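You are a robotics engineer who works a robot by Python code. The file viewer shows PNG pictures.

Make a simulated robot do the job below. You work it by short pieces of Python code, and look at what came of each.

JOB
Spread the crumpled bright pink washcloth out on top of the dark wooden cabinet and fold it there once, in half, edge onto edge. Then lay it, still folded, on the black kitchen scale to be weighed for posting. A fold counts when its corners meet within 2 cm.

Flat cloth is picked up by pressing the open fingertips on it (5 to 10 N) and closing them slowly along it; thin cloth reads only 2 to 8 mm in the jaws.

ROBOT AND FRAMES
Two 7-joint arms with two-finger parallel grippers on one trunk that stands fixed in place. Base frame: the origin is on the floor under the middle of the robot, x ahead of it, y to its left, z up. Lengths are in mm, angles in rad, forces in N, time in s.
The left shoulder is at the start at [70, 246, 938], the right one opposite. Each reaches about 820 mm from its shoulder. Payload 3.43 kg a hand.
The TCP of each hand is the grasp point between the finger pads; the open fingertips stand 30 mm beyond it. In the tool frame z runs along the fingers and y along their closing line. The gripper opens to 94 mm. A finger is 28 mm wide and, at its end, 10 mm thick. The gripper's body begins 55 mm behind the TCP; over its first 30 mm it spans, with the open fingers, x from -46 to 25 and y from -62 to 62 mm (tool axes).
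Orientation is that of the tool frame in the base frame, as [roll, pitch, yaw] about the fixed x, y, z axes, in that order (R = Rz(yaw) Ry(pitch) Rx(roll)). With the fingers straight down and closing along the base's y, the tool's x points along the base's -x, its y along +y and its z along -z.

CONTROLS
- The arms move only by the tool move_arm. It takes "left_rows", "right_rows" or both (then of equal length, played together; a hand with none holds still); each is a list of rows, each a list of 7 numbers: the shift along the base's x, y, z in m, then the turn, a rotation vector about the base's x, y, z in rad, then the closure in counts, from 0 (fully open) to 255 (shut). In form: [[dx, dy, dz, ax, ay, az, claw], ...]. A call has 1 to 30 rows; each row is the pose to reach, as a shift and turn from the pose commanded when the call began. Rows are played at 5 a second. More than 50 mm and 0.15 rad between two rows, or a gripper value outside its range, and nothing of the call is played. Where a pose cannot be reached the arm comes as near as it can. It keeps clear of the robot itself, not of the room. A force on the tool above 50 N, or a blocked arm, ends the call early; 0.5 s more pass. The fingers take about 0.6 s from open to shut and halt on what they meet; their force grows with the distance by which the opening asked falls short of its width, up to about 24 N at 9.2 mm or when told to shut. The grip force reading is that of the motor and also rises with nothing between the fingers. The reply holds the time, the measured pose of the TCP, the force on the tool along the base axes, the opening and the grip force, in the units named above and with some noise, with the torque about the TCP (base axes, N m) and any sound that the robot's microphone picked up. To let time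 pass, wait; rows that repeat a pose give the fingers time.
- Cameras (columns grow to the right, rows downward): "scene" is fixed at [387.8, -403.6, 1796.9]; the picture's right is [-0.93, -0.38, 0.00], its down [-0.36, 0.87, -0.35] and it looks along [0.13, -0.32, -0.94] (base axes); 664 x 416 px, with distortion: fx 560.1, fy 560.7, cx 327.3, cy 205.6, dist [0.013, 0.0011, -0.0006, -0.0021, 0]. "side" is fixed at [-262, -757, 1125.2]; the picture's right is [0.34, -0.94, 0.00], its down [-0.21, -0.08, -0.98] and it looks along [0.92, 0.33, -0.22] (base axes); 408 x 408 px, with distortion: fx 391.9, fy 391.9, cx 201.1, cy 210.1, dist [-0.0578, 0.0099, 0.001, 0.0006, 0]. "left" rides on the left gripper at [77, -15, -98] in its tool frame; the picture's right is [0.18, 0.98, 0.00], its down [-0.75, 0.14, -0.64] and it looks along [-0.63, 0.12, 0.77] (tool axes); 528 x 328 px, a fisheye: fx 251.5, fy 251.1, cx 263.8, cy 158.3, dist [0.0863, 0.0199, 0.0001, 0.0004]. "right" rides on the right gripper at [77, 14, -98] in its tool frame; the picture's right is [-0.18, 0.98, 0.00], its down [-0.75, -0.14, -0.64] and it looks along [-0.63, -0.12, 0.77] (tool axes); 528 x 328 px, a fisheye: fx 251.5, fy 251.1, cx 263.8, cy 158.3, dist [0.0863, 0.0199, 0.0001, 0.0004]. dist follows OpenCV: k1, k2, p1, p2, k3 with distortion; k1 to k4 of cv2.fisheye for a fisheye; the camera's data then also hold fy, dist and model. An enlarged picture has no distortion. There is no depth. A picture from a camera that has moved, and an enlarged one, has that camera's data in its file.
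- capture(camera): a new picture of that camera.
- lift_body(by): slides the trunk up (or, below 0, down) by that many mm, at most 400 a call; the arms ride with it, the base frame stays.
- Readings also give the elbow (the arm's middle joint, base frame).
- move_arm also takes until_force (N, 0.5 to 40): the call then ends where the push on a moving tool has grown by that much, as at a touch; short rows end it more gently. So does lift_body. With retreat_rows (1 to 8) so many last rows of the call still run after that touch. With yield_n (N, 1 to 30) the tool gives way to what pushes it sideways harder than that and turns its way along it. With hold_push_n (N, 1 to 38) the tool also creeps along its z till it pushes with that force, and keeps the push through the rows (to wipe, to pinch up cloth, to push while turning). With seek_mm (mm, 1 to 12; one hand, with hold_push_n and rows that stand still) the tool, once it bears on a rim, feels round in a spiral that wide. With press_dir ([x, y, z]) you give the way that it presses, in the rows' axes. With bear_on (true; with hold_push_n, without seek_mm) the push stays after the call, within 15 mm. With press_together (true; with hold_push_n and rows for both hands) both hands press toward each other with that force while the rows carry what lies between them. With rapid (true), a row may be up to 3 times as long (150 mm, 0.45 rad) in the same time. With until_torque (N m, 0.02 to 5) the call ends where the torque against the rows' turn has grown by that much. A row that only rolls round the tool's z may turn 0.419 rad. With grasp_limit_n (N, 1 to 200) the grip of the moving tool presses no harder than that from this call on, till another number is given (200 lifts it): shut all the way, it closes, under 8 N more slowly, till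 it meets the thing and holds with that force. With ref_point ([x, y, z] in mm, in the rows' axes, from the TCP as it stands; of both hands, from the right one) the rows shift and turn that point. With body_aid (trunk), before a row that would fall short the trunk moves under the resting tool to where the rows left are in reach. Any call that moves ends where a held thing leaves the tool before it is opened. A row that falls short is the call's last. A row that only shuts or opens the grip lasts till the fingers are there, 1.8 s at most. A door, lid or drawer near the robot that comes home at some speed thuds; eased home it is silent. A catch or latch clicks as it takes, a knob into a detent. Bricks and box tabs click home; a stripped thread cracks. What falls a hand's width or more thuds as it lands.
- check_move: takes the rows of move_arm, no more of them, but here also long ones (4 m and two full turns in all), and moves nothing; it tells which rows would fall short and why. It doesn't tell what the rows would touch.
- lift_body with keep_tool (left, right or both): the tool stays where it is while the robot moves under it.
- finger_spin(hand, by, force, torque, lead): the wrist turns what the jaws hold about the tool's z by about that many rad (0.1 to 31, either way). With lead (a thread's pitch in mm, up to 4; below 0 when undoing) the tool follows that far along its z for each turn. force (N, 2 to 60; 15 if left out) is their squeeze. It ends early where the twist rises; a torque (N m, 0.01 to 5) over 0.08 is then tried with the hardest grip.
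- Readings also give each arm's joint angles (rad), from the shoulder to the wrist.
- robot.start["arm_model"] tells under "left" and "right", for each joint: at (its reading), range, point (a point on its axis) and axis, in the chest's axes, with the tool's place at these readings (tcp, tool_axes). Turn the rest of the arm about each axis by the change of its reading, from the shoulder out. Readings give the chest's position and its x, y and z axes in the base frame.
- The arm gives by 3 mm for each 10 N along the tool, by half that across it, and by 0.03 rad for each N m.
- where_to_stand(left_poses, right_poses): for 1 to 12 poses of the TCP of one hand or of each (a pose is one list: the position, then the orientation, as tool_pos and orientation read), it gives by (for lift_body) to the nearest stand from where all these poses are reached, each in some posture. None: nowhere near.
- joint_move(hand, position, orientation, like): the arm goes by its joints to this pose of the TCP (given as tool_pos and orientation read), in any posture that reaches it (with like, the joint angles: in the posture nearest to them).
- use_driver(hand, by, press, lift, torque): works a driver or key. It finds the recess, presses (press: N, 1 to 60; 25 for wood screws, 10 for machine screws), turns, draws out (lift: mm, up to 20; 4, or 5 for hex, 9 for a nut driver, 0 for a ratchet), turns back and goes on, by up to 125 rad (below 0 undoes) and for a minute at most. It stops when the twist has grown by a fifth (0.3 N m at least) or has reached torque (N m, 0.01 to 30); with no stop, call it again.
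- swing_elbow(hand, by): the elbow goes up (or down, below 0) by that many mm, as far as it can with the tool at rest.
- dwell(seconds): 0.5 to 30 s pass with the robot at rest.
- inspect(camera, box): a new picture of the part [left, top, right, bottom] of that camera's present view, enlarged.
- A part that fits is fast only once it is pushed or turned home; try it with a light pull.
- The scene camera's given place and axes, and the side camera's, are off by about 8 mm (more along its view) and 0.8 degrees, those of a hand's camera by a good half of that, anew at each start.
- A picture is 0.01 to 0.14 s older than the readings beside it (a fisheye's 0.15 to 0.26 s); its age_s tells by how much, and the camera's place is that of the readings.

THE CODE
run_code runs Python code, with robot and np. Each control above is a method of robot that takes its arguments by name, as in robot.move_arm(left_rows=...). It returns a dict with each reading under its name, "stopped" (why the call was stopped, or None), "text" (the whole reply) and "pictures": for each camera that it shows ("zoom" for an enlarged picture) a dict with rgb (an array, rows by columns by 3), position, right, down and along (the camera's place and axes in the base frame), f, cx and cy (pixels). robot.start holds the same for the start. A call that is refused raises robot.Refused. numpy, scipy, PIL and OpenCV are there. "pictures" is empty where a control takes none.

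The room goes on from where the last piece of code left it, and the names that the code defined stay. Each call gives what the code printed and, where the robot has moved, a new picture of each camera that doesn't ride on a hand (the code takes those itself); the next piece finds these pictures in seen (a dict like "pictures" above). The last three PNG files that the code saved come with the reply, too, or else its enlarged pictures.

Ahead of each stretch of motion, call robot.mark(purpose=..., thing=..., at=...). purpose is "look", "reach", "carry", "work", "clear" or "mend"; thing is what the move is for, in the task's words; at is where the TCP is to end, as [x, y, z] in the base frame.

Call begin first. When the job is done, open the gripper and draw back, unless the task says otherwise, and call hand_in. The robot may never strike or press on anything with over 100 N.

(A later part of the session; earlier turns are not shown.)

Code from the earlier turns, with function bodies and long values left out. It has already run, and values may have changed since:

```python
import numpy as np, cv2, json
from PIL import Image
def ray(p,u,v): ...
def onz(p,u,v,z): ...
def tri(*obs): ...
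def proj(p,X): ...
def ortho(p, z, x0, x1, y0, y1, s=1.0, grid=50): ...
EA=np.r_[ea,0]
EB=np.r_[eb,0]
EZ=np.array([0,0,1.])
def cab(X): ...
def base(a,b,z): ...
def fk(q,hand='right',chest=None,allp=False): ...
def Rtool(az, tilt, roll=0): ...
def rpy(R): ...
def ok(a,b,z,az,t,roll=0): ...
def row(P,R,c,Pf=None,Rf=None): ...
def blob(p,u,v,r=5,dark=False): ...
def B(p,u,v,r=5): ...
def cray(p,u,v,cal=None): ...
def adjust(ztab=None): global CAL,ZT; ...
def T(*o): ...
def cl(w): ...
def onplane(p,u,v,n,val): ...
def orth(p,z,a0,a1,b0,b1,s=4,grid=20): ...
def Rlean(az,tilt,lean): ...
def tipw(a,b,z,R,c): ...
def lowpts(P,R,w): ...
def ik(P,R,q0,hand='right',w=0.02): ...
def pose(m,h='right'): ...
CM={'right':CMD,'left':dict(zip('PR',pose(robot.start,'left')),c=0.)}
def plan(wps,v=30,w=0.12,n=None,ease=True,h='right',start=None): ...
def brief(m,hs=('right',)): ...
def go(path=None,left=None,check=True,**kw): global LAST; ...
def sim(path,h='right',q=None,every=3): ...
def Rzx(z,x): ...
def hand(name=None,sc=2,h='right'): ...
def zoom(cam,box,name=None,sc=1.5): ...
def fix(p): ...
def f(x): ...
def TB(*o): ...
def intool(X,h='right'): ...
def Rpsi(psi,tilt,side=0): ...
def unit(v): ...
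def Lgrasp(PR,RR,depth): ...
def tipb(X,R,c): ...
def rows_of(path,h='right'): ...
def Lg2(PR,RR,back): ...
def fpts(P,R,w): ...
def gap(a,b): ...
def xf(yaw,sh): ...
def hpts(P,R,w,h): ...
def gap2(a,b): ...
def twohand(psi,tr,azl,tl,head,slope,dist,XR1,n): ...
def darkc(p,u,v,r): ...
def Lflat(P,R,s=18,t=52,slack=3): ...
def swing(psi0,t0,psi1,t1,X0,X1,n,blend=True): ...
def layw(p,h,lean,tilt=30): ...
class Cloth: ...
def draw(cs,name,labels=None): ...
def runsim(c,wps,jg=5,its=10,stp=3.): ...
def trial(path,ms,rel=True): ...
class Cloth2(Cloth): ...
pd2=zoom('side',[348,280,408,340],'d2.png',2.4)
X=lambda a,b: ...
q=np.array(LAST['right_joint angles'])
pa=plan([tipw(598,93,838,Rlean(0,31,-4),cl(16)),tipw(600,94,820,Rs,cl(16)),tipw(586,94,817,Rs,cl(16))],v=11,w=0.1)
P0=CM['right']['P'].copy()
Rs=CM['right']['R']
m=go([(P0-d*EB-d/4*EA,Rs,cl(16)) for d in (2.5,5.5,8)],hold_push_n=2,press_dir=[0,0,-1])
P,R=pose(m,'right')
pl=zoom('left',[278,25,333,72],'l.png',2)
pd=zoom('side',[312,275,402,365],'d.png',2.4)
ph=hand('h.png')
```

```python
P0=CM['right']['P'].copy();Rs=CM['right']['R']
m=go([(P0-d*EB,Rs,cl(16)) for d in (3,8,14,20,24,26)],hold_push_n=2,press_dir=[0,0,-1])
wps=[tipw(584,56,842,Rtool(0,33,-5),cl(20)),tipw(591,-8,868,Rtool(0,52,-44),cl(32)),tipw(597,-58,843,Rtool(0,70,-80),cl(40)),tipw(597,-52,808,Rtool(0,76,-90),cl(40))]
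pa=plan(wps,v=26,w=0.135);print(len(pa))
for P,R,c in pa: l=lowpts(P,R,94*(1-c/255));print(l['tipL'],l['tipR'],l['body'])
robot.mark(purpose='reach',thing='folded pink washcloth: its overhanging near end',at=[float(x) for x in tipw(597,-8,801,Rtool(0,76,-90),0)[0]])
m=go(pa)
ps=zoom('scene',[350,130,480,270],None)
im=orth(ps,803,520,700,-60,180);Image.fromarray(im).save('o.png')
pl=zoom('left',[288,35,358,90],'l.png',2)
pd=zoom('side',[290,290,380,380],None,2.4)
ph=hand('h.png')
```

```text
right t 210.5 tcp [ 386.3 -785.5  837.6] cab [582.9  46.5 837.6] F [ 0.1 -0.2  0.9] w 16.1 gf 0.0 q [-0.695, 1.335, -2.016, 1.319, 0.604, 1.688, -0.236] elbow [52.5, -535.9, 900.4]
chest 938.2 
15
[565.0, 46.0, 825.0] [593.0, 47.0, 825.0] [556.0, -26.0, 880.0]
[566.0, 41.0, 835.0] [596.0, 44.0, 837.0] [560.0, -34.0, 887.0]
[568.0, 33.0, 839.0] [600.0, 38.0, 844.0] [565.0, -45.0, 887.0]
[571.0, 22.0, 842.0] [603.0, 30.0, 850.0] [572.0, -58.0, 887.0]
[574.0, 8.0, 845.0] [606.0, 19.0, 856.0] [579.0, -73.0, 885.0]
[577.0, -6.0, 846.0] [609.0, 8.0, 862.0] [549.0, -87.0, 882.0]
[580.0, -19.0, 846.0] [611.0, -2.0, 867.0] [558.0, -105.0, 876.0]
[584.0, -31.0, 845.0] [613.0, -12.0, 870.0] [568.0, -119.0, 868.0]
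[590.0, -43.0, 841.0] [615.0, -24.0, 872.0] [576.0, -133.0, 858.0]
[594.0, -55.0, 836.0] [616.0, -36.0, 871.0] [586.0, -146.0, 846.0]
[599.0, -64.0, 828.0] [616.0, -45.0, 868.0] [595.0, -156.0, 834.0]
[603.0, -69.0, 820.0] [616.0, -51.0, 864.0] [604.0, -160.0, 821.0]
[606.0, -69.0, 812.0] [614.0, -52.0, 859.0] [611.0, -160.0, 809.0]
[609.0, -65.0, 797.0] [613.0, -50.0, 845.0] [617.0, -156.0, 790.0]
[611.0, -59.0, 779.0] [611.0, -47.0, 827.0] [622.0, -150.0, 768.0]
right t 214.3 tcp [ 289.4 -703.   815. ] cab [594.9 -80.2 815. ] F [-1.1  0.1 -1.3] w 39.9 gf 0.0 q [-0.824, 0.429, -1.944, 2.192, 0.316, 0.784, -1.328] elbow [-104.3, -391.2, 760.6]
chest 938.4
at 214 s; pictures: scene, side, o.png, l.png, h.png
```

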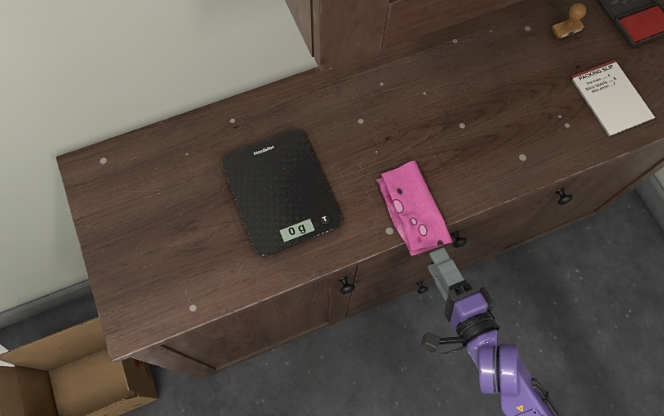

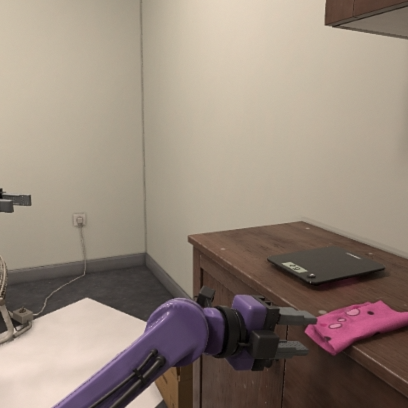

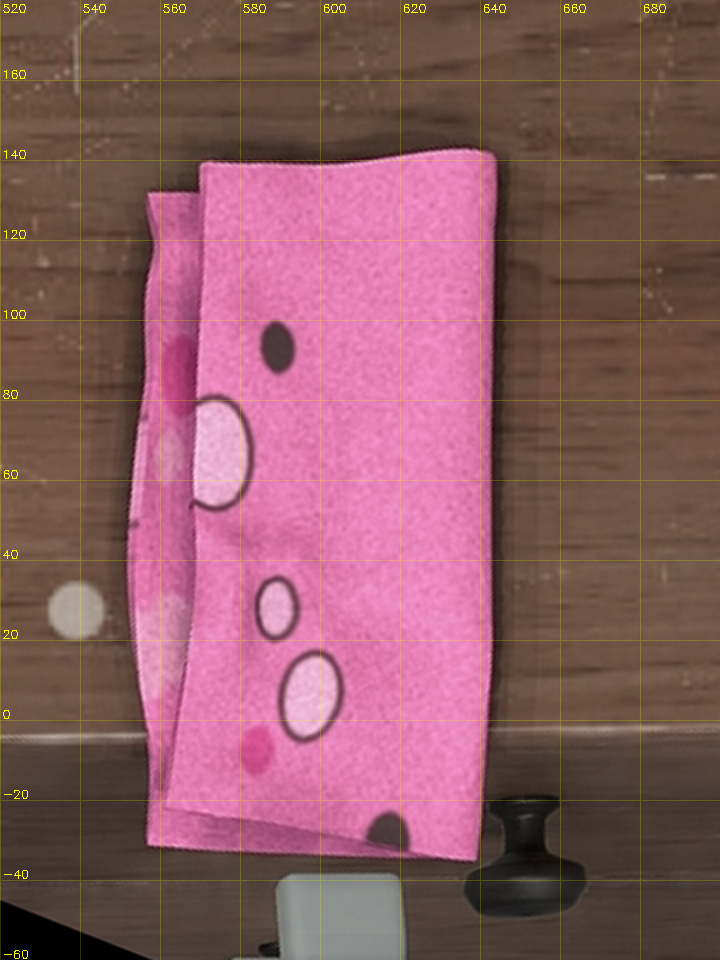

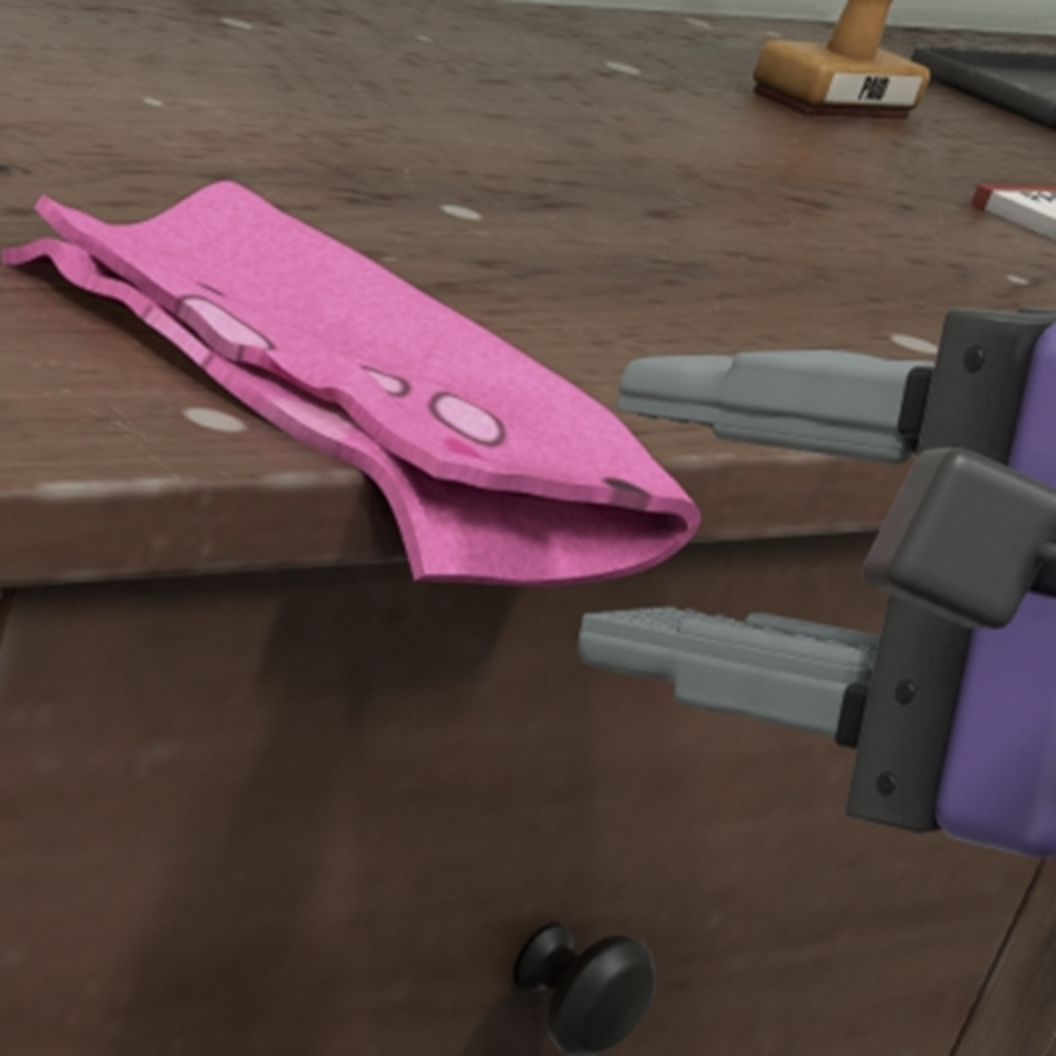

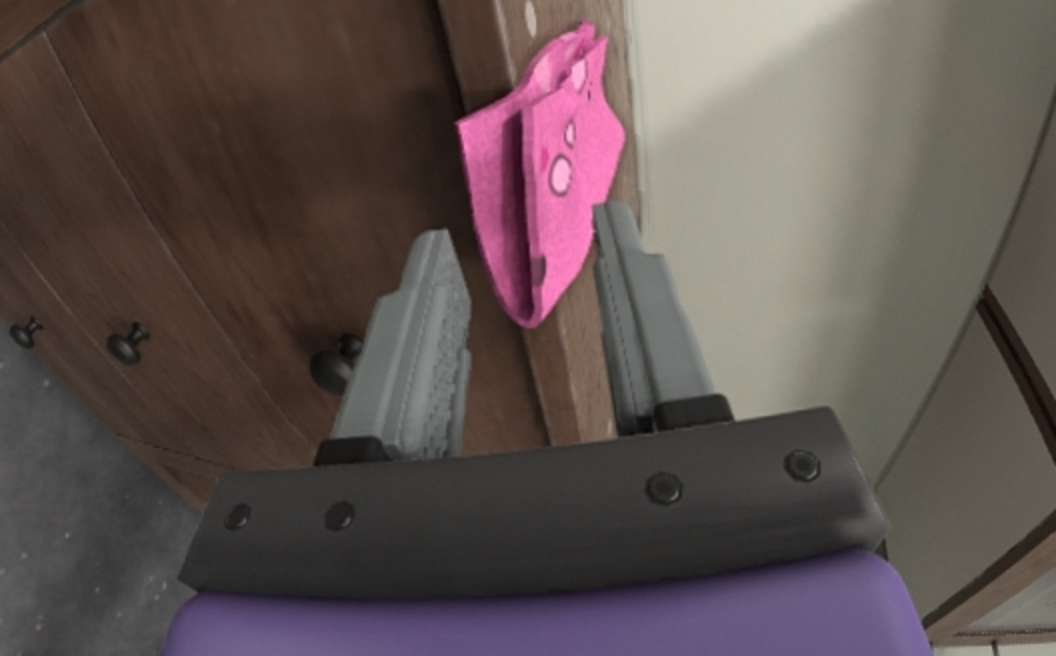

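```python
print('bottom corner',T((ph,457/2,123/2),(pl,422/2,577/2)))
print('top corner',T((ph,529/2,105/2),(pl,432/2,463/2)))
print('dot',T((ph,540/2,270/2),(pl,628/2,490/2)))
for v in (200,230,260): 
    u=np.interp(v,[123,200,260,310],[457,468,481,508]);print(v,[ (np.round(T((ph,u/2,v/2),(pl,x/2,np.interp(x,[422,500,560,620,670],[579,583,583,573,555])/2))[0],0).tolist(),T((ph,u/2,v/2),(pl,x/2,np.interp(x,[422,500,560,620,670],[579,583,583,573,555])/2))[1][0]) for x in (500,540,580,620)])
X=lambda a,b:proj(fix(ps),base(a,b,803)[None])[0]
print('bottom corner s+h',T((ph,457/2,123/2),(ps,*X(556.7,-31))),'top',T((ph,529/2,105/2),(ps,*X(561.5,-22))))
print('front edge',onplane(ps,*X(540,-4.2),'z',796.5),onplane(ps,*X(660,-2.8),'z',796.5))
P,R=pose(LAST,'right');print(cab(P+30*R[:,2]),lowpts(P,R,40))
print('upper fingertip by scene',onplane(ps,*X(604.5,-38.5),'z',cab(P+30*R[:,2]+24*R[:,1])[2]), cab(P+30*R[:,2]+24*R[:,1]))
```

```text
bottom corner (array([562.8, -21.4, 780.9]), [2.9, 2.9])
top corner (array([560.5, -16.6, 804.2]), [2.9, 2.9])
dot (array([618.8, -24.6, 799.7]), [2.8, 2.8])
200 [([592.0, -19.0, 777.0], 2.4), ([583.0, -37.0, 785.0], 3.0), ([574.0, -55.0, 794.0], 3.2), ([566.0, -71.0, 802.0], 3.0)]
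230 [([617.0, 1.0, 767.0], 1.7), ([604.0, -21.0, 777.0], 2.4), ([592.0, -41.0, 786.0], 2.7), ([581.0, -59.0, 796.0], 2.6)]
260 [([651.0, 28.0, 753.0], 0.6), ([633.0, 3.0, 765.0], 1.5), ([617.0, -21.0, 777.0], 1.9), ([602.0, -43.0, 788.0], 2.0)]
bottom corner s+h (array([560.5, -27.8, 787.1]), [0.1, 0.1]) top (array([559.3, -23.2, 809.3]), [0.6, 0.6])
front edge [541.5  -2.7 796.5] [662.3  -1.3 796.5]
[594.9 -51.1 807.7] {'tipL': [581.0, -58.0, 778.0], 'tipR': [581.0, -46.0, 827.0], 'body': [570.0, -149.0, 768.0], 'cam': [496.0, -163.0, 827.0]}
upper fingertip by scene [596.3 -43.8 831. ] [594.7 -45.3 831. ]
at 214 s; pictures: none, as the robot has not moved
```

```python
Rg=Rtool(0,76,-90)
pa=plan([tipw(597,-40,796,Rg,cl(43)),tipw(598,-22,793,Rg,cl(43)),tipw(598,-9,792.5,Rg,cl(43))],v=10,w=0.1)
pa+=[tipw(598,-8.5,794,Rg,cl(34)),tipw(598,-8,797,Rg,cl(24)),tipw(598,-8,799.5,Rg,cl(15)),tipw(598,-8,801,Rg,cl(7)),tipw(598,-8,801.5,Rg,255),tipw(598,-8,801.5,Rg,255)]
m=go(pa)
ps=zoom('scene',[350,130,480,270],None)
im=orth(ps,803,520,700,-60,180);Image.fromarray(im).save('o.png')
pl=zoom('left',[283,35,353,90],'l.png',2)
ph=hand('h.png')
```

```text
right t 217.6 tcp [ 316.5 -735.5  807.2] cab [598.1 -38.  807.2] F [-0.7  1.   0.5] w 3.8 gf 23.9 q [-0.744, 0.543, -2.004, 2.037, 0.297, 0.754, -1.326] elbow [-80.2, -418.4, 759.9]
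chest 938.4
at 218 s; pictures: scene, side, o.png, l.png, h.png
```

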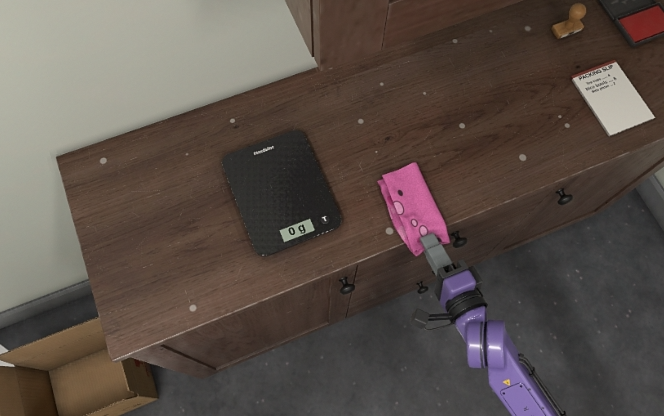

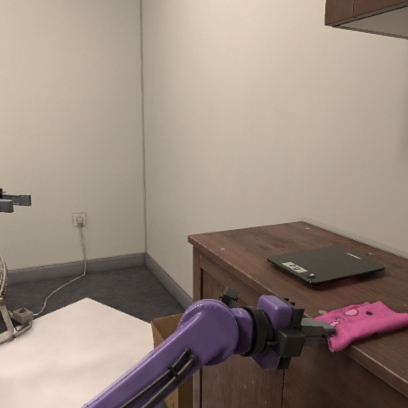

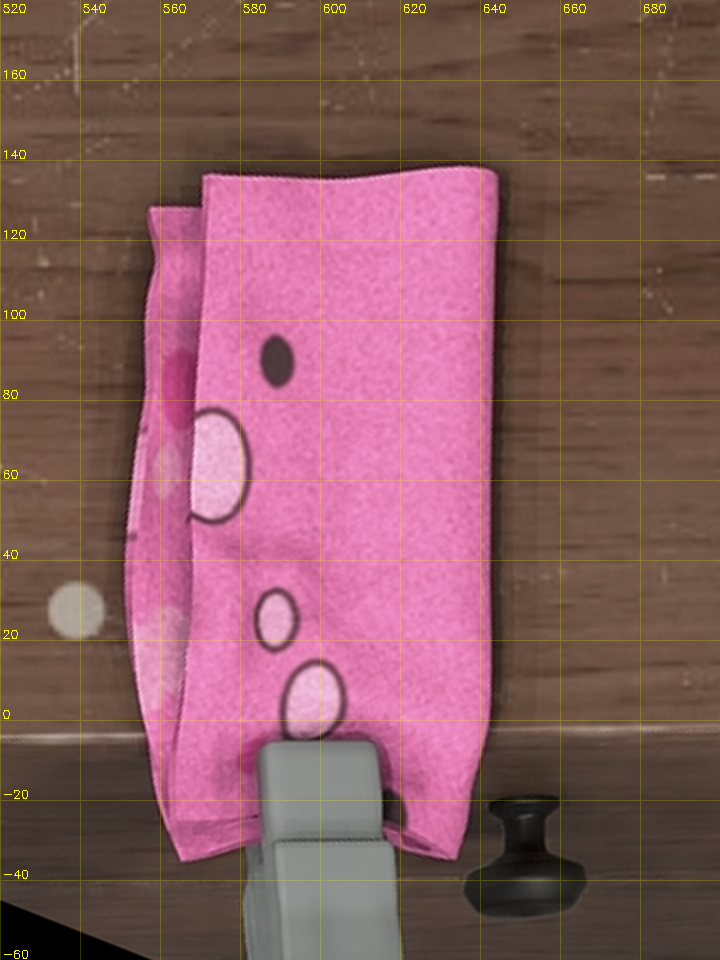

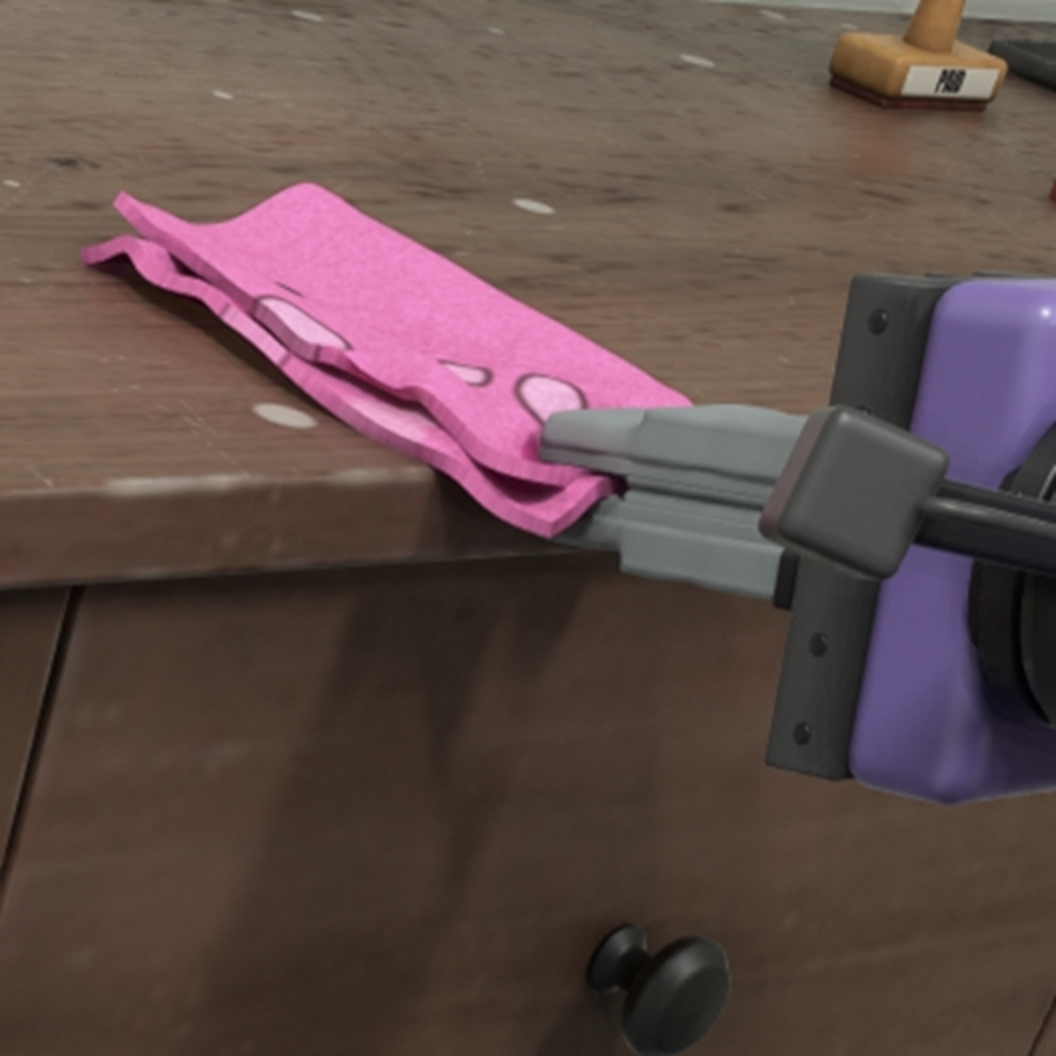

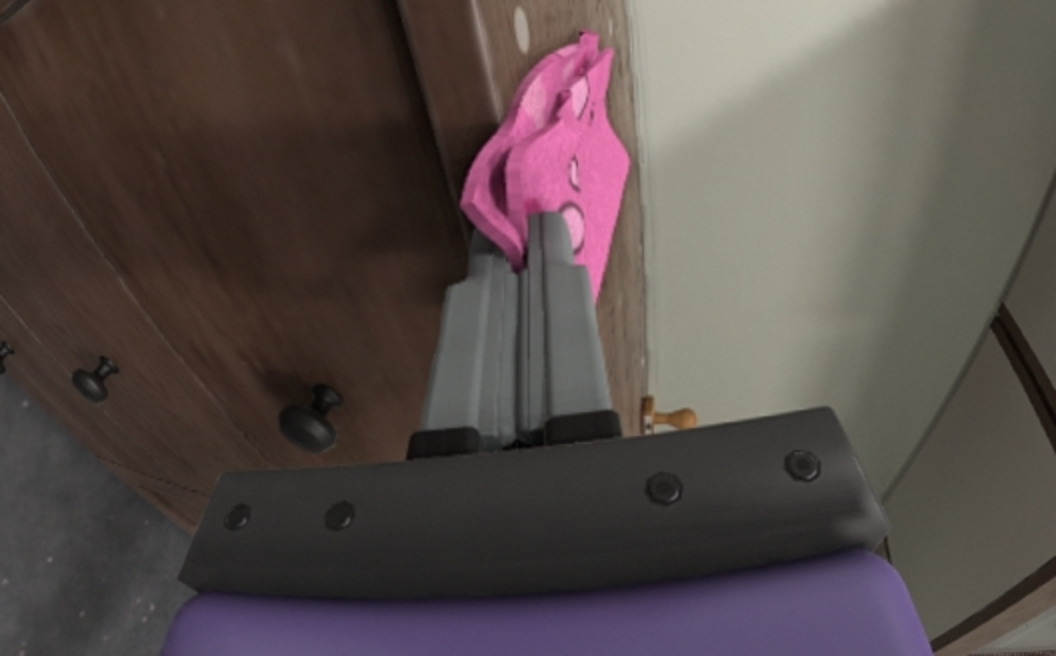

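```python
pa=plan([tipw(598,-10,830,Rg,255),tipw(594,0,880,Rtool(0,78,-90),255),tipw(580,25,925,Rtool(0,80,-90),255)],v=18,w=0.1)
robot.mark(purpose='carry',thing='folded pink washcloth onto the black kitchen scale',at=[float(x) for x in tipw(381,135,828,Rtool(0,58,-90),0)[0]])
m=go(pa)
ps=zoom('scene',[340,110,480,250],'s.png',1.5)
pl=zoom('left',[263,0,353,80],'l.png',1.8)
pd=zoom('side',[298,220,408,330],'d.png',2.2)
ph=hand()
```

```text
right t 220.2 tcp [ 352.3 -749.2  928.1] cab [582.   -3.3 928.1] F [ 0.2  0.2 -0.3] w 3.8 gf 23.7 q [-0.754, 0.826, -1.84, 1.981, 0.332, 0.953, -1.314] elbow [-42.8, -477.3, 806.4]
chest 940.6
at 220 s; pictures: scene, side, s.png, l.png, d.png
```

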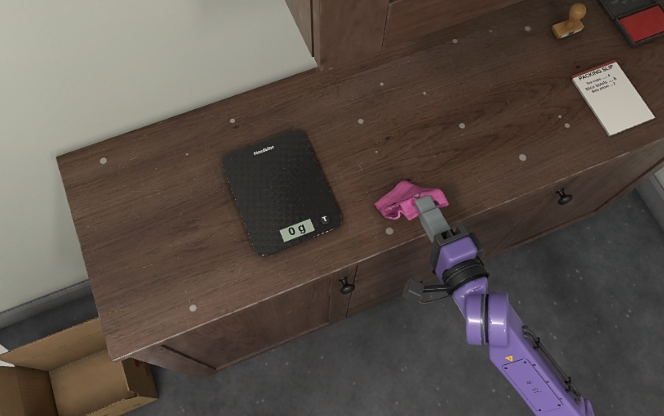

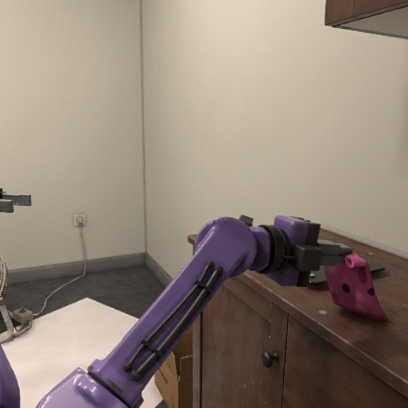

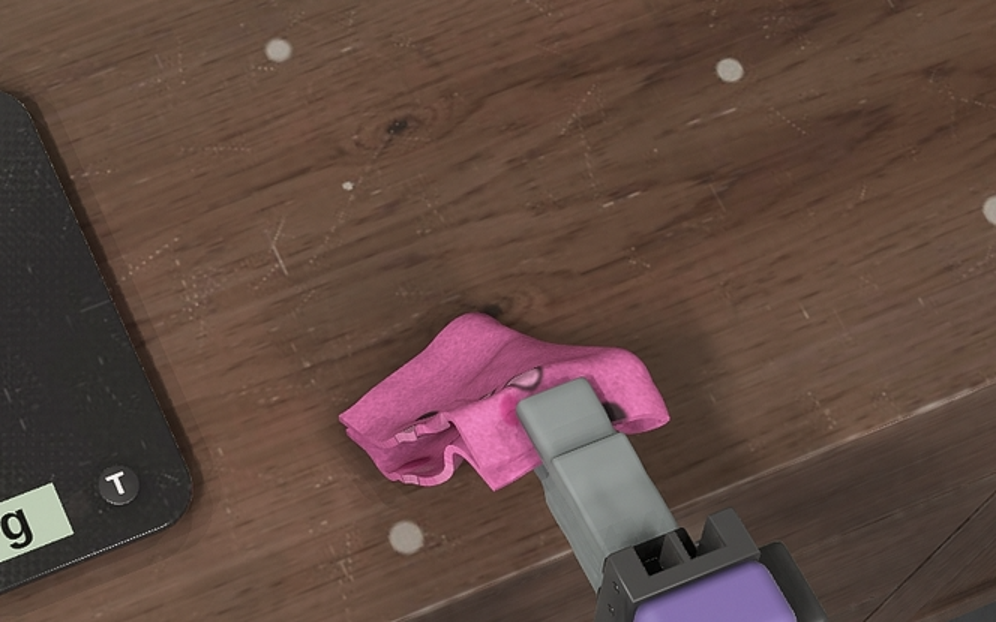

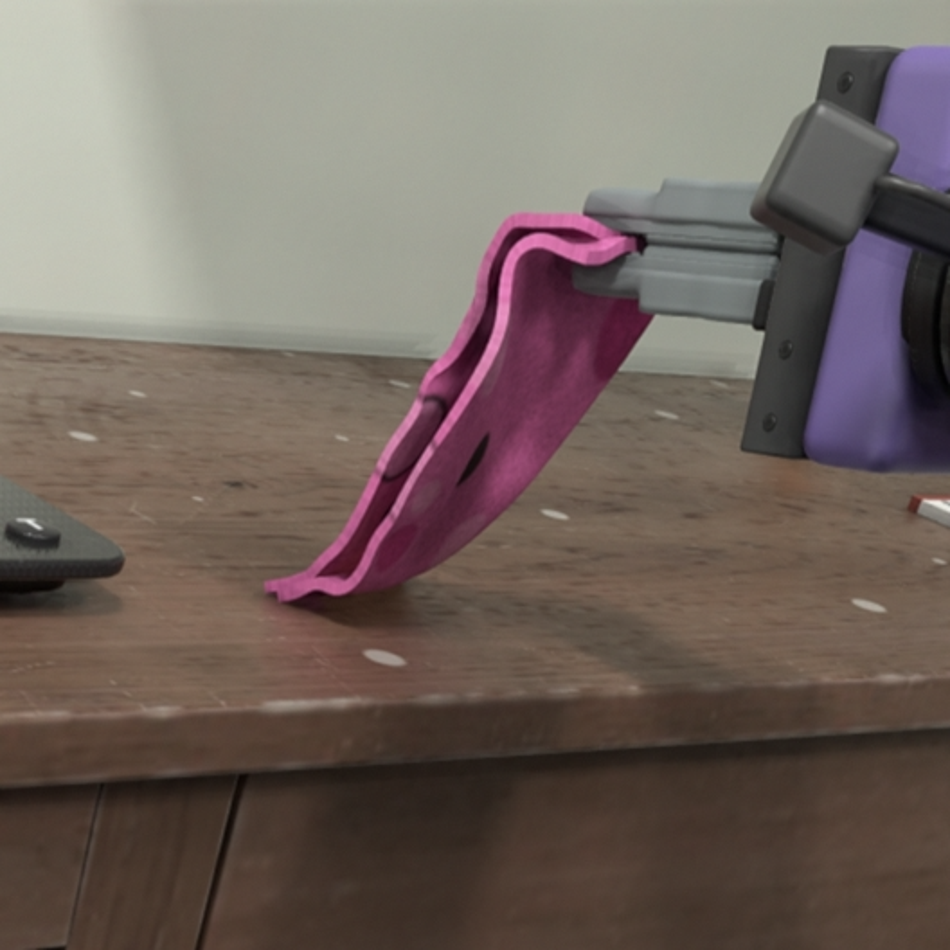

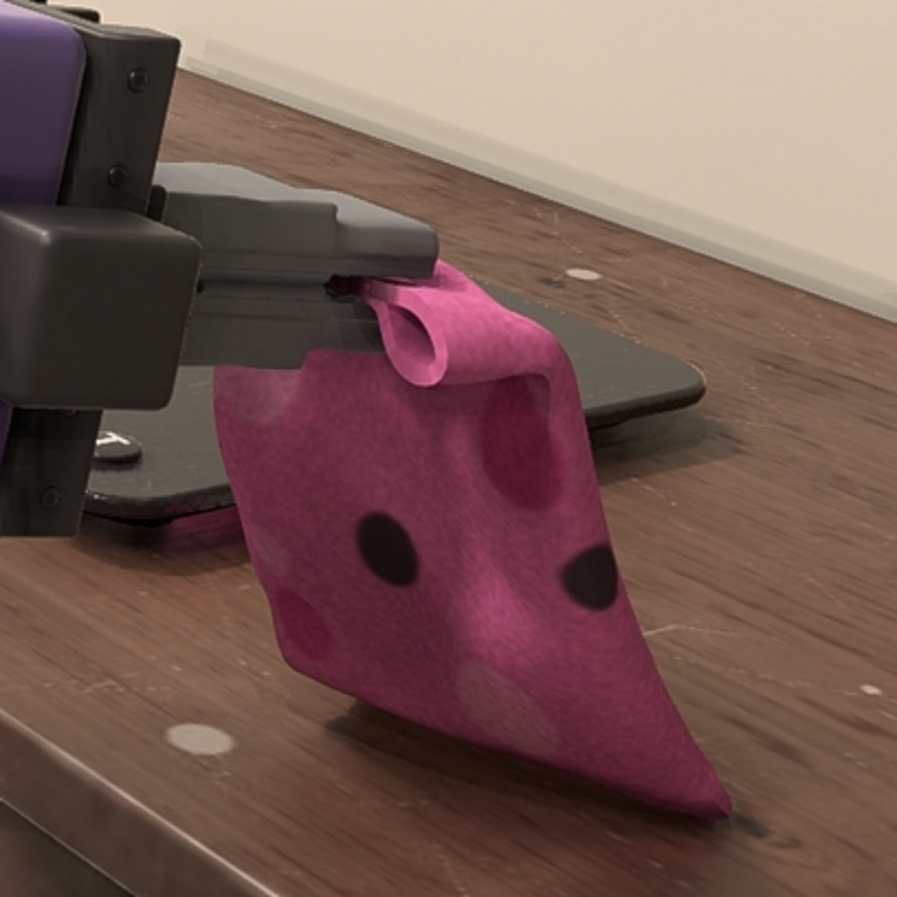

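```python
im=orth(zoom('scene',[210,115,360,265],None),815,280,490,40,310,s=3.5);Image.fromarray(im).save('o.png')
pa=plan([tipw(560,55,970,Rtool(0,77,-90),255),tipw(470,165,984,Rtool(0,75,-90),255),tipw(386,240,976,Rtool(0,75,-90),255)],v=27,w=0.1)
print(len(pa),max(np.linalg.norm(cab(P-190*R[:,2])-np.array([434,-560,939])) for P,R,c in pa))
m=go(pa)
ps=zoom('scene',[200,90,360,265],None)
pl=zoom('left',[165,0,275,80],'l.png',1.8)
pd=zoom('side',[258,170,408,320],'d.png',2.2)
ph=hand()
```

```text
13 596.889822329046
right t 223.5 tcp [ 643.8 -766.3  980.6] cab [384.8 212.1 980.6] F [-0.6  0.2 -0.3] w 3.8 gf 24.3 q [-1.033, 2.032, -2.175, 0.85, 0.682, 0.658, -0.742] elbow [205.3, -494.2, 1001.3]
chest 940.7
at 225 s; pictures: scene, side, o.png, l.png, d.png
```

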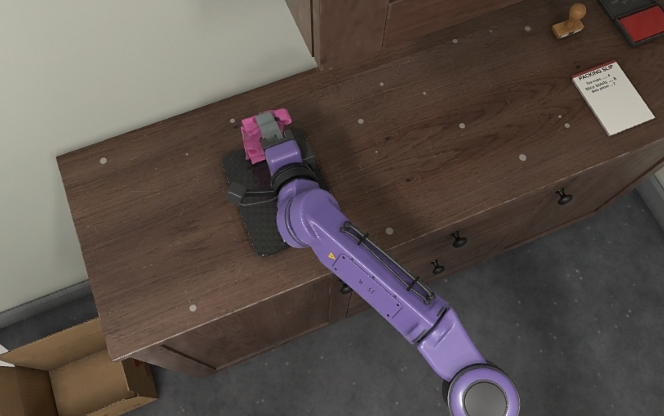

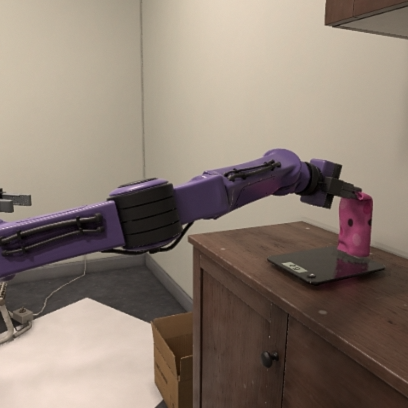

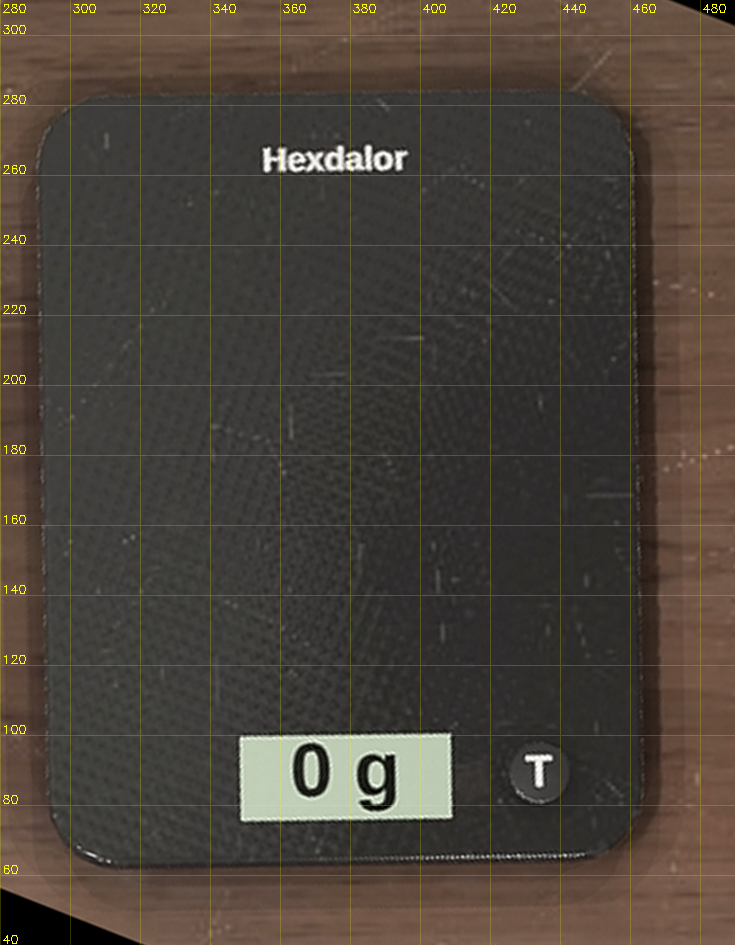

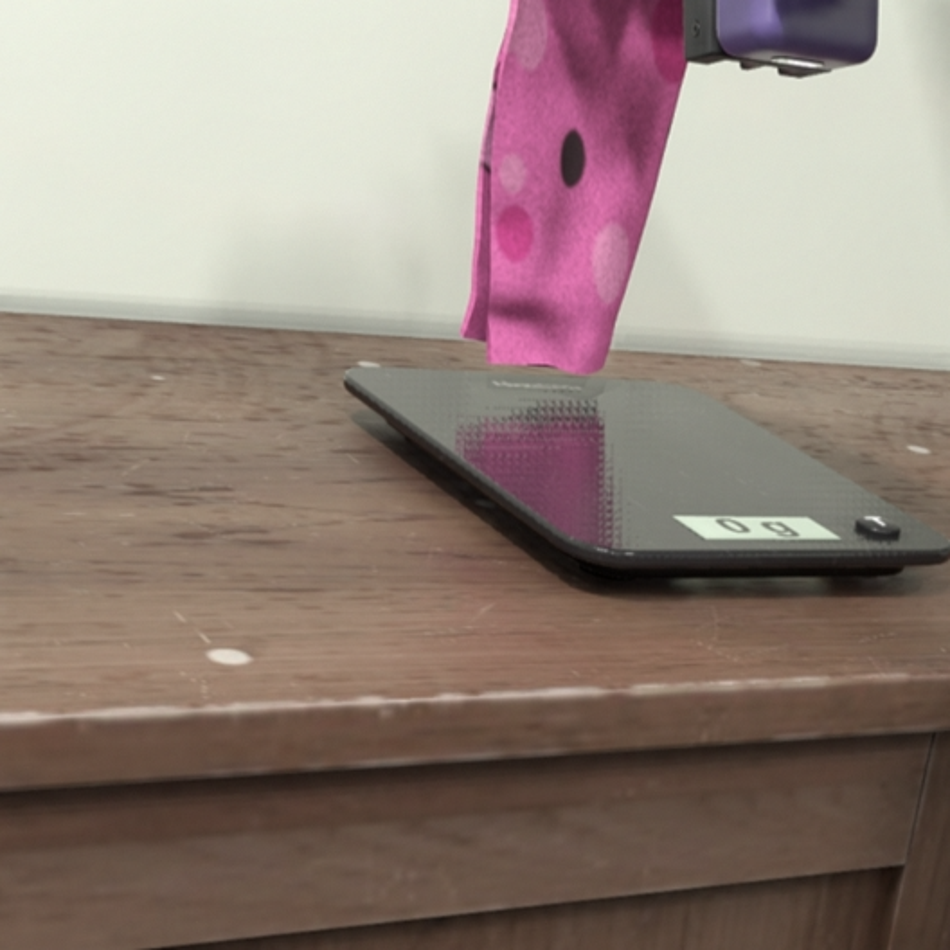

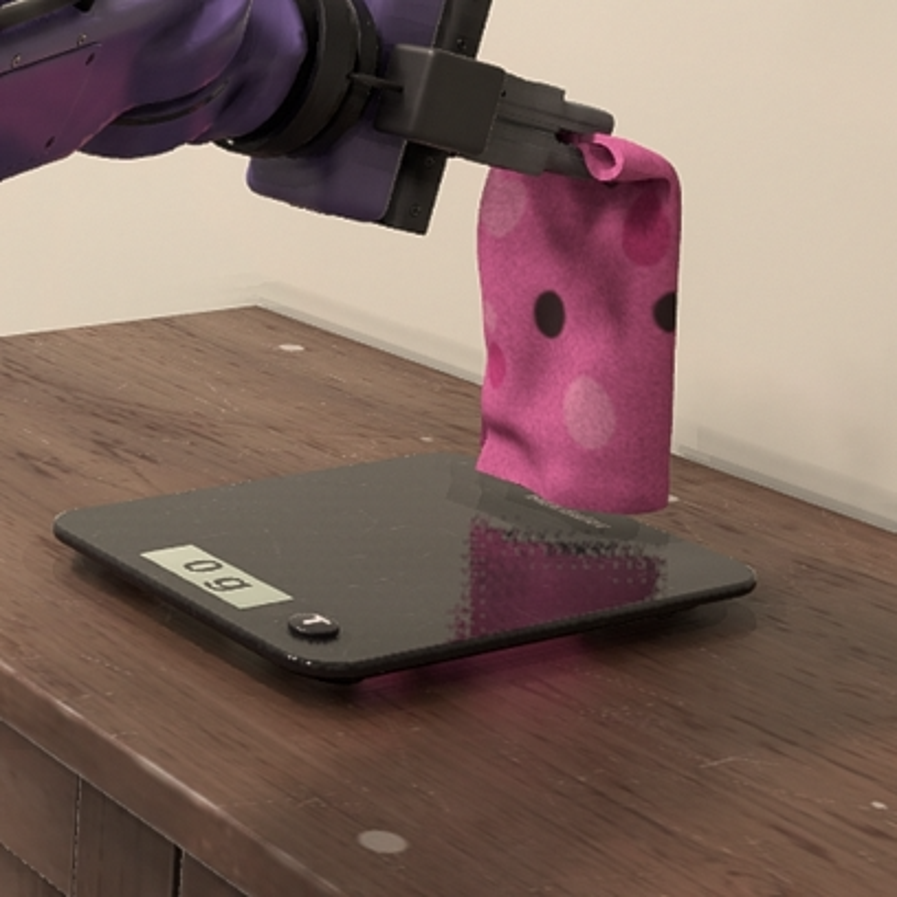

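```python
print('bottom corner',T((pl,489/1.8,362/1.8),(pd,476/2.2,470/2.2)))
print('fold end',T((pl,600/1.8,371/1.8),(pd,664/2.2,509/2.2)))
print('T button',T((pl,877/1.8,521/1.8),(pd,315/2.2,622/2.2)))
print('display corner',T((pl,674/1.8,516/1.8),(pd,183/2.2,545/2.2)))
print('black dot',T((pl,572/1.8,158/1.8),(pd,548/2.2,314/2.2)))
P,R=pose(LAST,'right');print(cab(P+30*R[:,2]))
for t,b in ((84,268),(86,272),(88,275)):
    w=tipw(380,b,972,Rtool(0,t,-90),255);print(t,b,np.linalg.norm(cab(w[0]-190*w[1][:,2])-np.array([434,-560,939])),robot.check_move(right_rows=rows_of([w],'right'))['text'])
```

```text
bottom corner (array([342.3, 246.5, 823.7]), [1.1, 1.1])
fold end (array([409.2, 278.9, 819.5]), [5.5, 5.5])
T button (array([432. ,  90.5, 815.4]), [1.3, 1.3])
display corner (array([346.3,  97.3, 813.9]), [1.2, 1.2])
black dot (array([372.7, 246.9, 896.8]), [1.9, 1.9])
[384.8 241.2 973. ]
84 268 614.1470833603299 every row is in reach
86 272 616.7699246882909 every row is in reach
88 275 618.8057045632337 every row is in reach
at 225 s; pictures: scene, side
```

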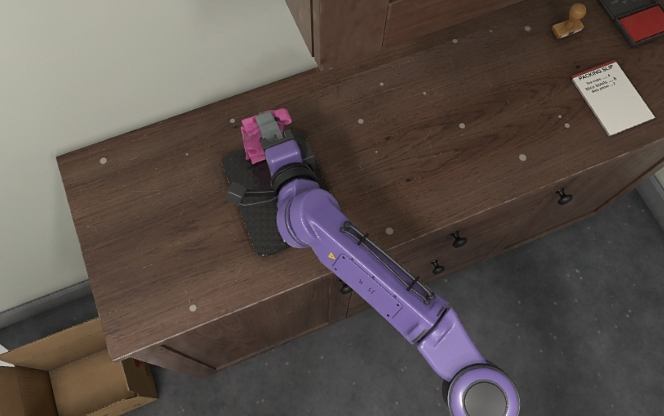

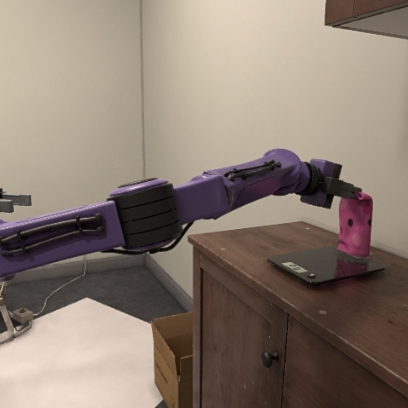

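```python
wps=[tipw(382,257,975,Rtool(0,80,-90),255),tipw(381,249,964,Rtool(0,78,-90),255),tipw(380,227,950,Rtool(0,73,-90),255),tipw(379,192,925,Rtool(0,67,-90),255)]
pa=plan(wps,v=10,w=0.07);print(len(pa))
m=go(pa)
pl=zoom('left',[165,0,275,80],'l.png',1.8)
pd=zoom('side',[278,190,398,310],'d.png',2.2)
ps=zoom('scene',[200,90,360,265],'s.png',1.6)
```

```text
11
right t 227.9 tcp [ 614.9 -727.8  935.4] cab [378.7 164.4 935.4] F [-0.4 -0.1  1. ] w 3.8 gf 23.6 q [-0.93, 1.873, -2.206, 1.166, 0.597, 0.901, -0.796] elbow [166.8, -514.1, 990.4]
chest 940.7
at 228 s; pictures: scene, side, l.png, d.png, s.png
```

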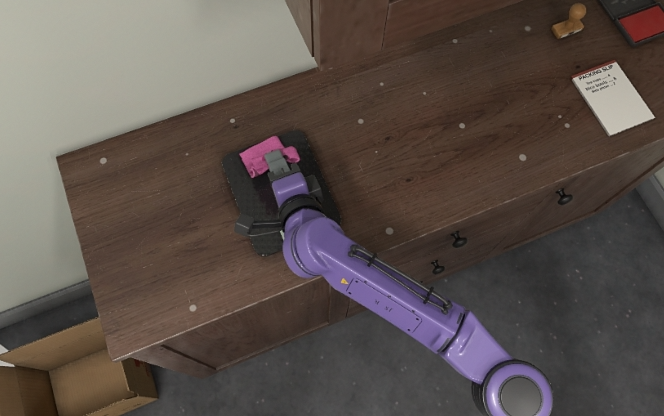

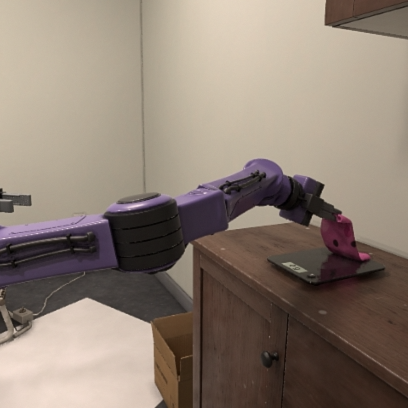

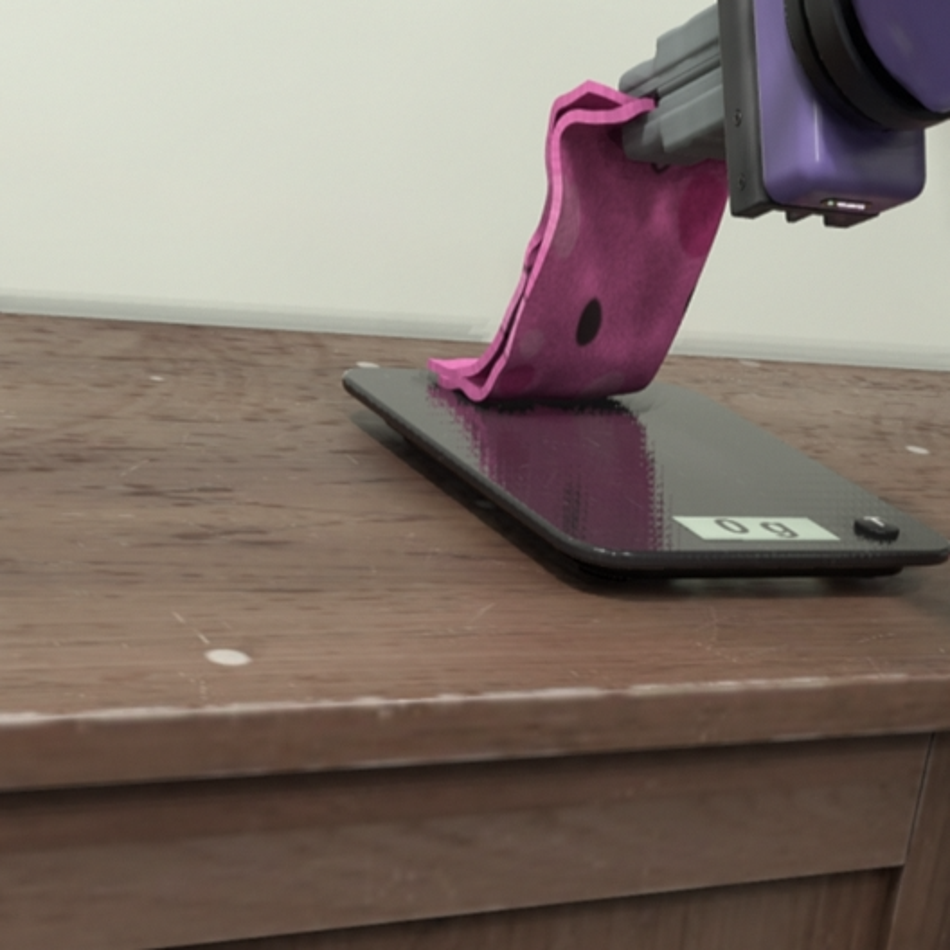

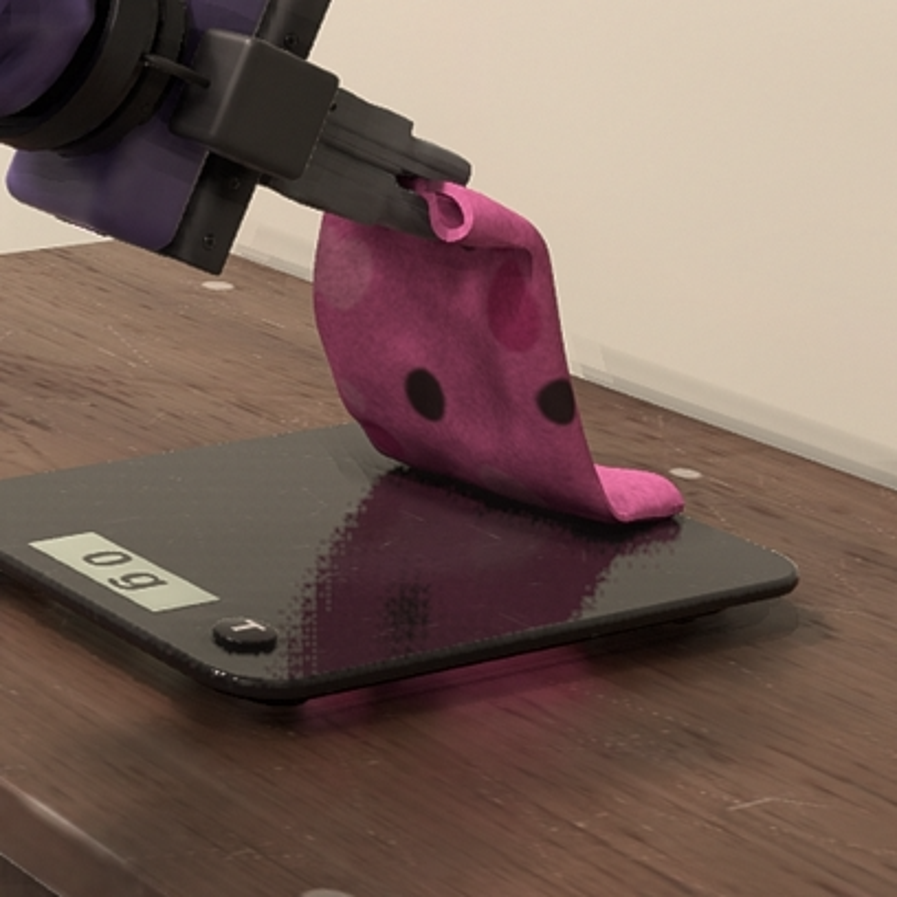

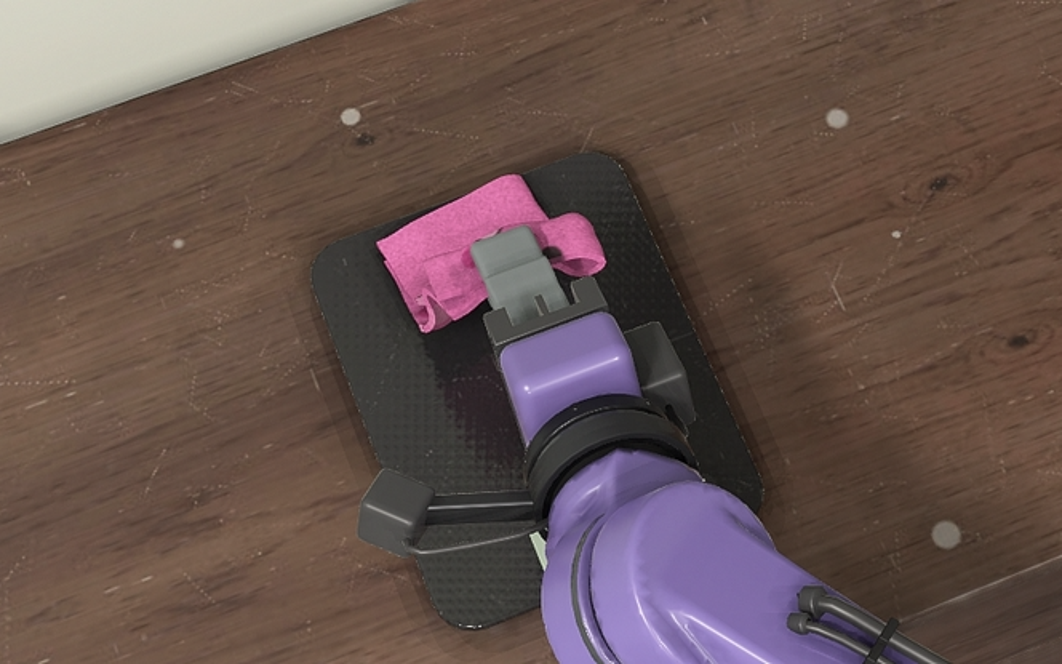

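```python
wps=[tipw(378,163,896,Rtool(0,63,-90),255),tipw(377,140,862,Rtool(0,60,-90),255),tipw(377,128,834,Rtool(0,59,-90),255)]
pa=plan(wps,v=14,w=0.07);print(len(pa),lowpts(*pa[-1][:2],4))
m=go(pa)
pl=zoom('left',[175,5,275,80],'l.png',1.8)
pd=zoom('side',[268,200,398,310],'d.png',2.2)
ps=zoom('scene',[210,115,360,265],None)
im=orth(ps,822,280,490,40,310,s=3.5);Image.fromarray(im).save('o.png')
```

```text
9 {'tipL': [391.0, 122.0, 824.0], 'tipR': [391.0, 129.0, 836.0], 'body': [402.0, 23.0, 825.0], 'cam': [322.0, 27.0, 885.0]}
right t 230.7 tcp [ 572.5 -683.7  847.3] cab [378.4 103.2 847.3] F [ 0.8 -0.3 -0.4] w 3.8 gf 24.1 q [-0.918, 1.677, -2.258, 1.492, 0.452, 1.061, -0.728] elbow [123.5, -533.7, 955.7]
chest 940.7
at 231 s; pictures: scene, side, l.png, d.png, o.png
```

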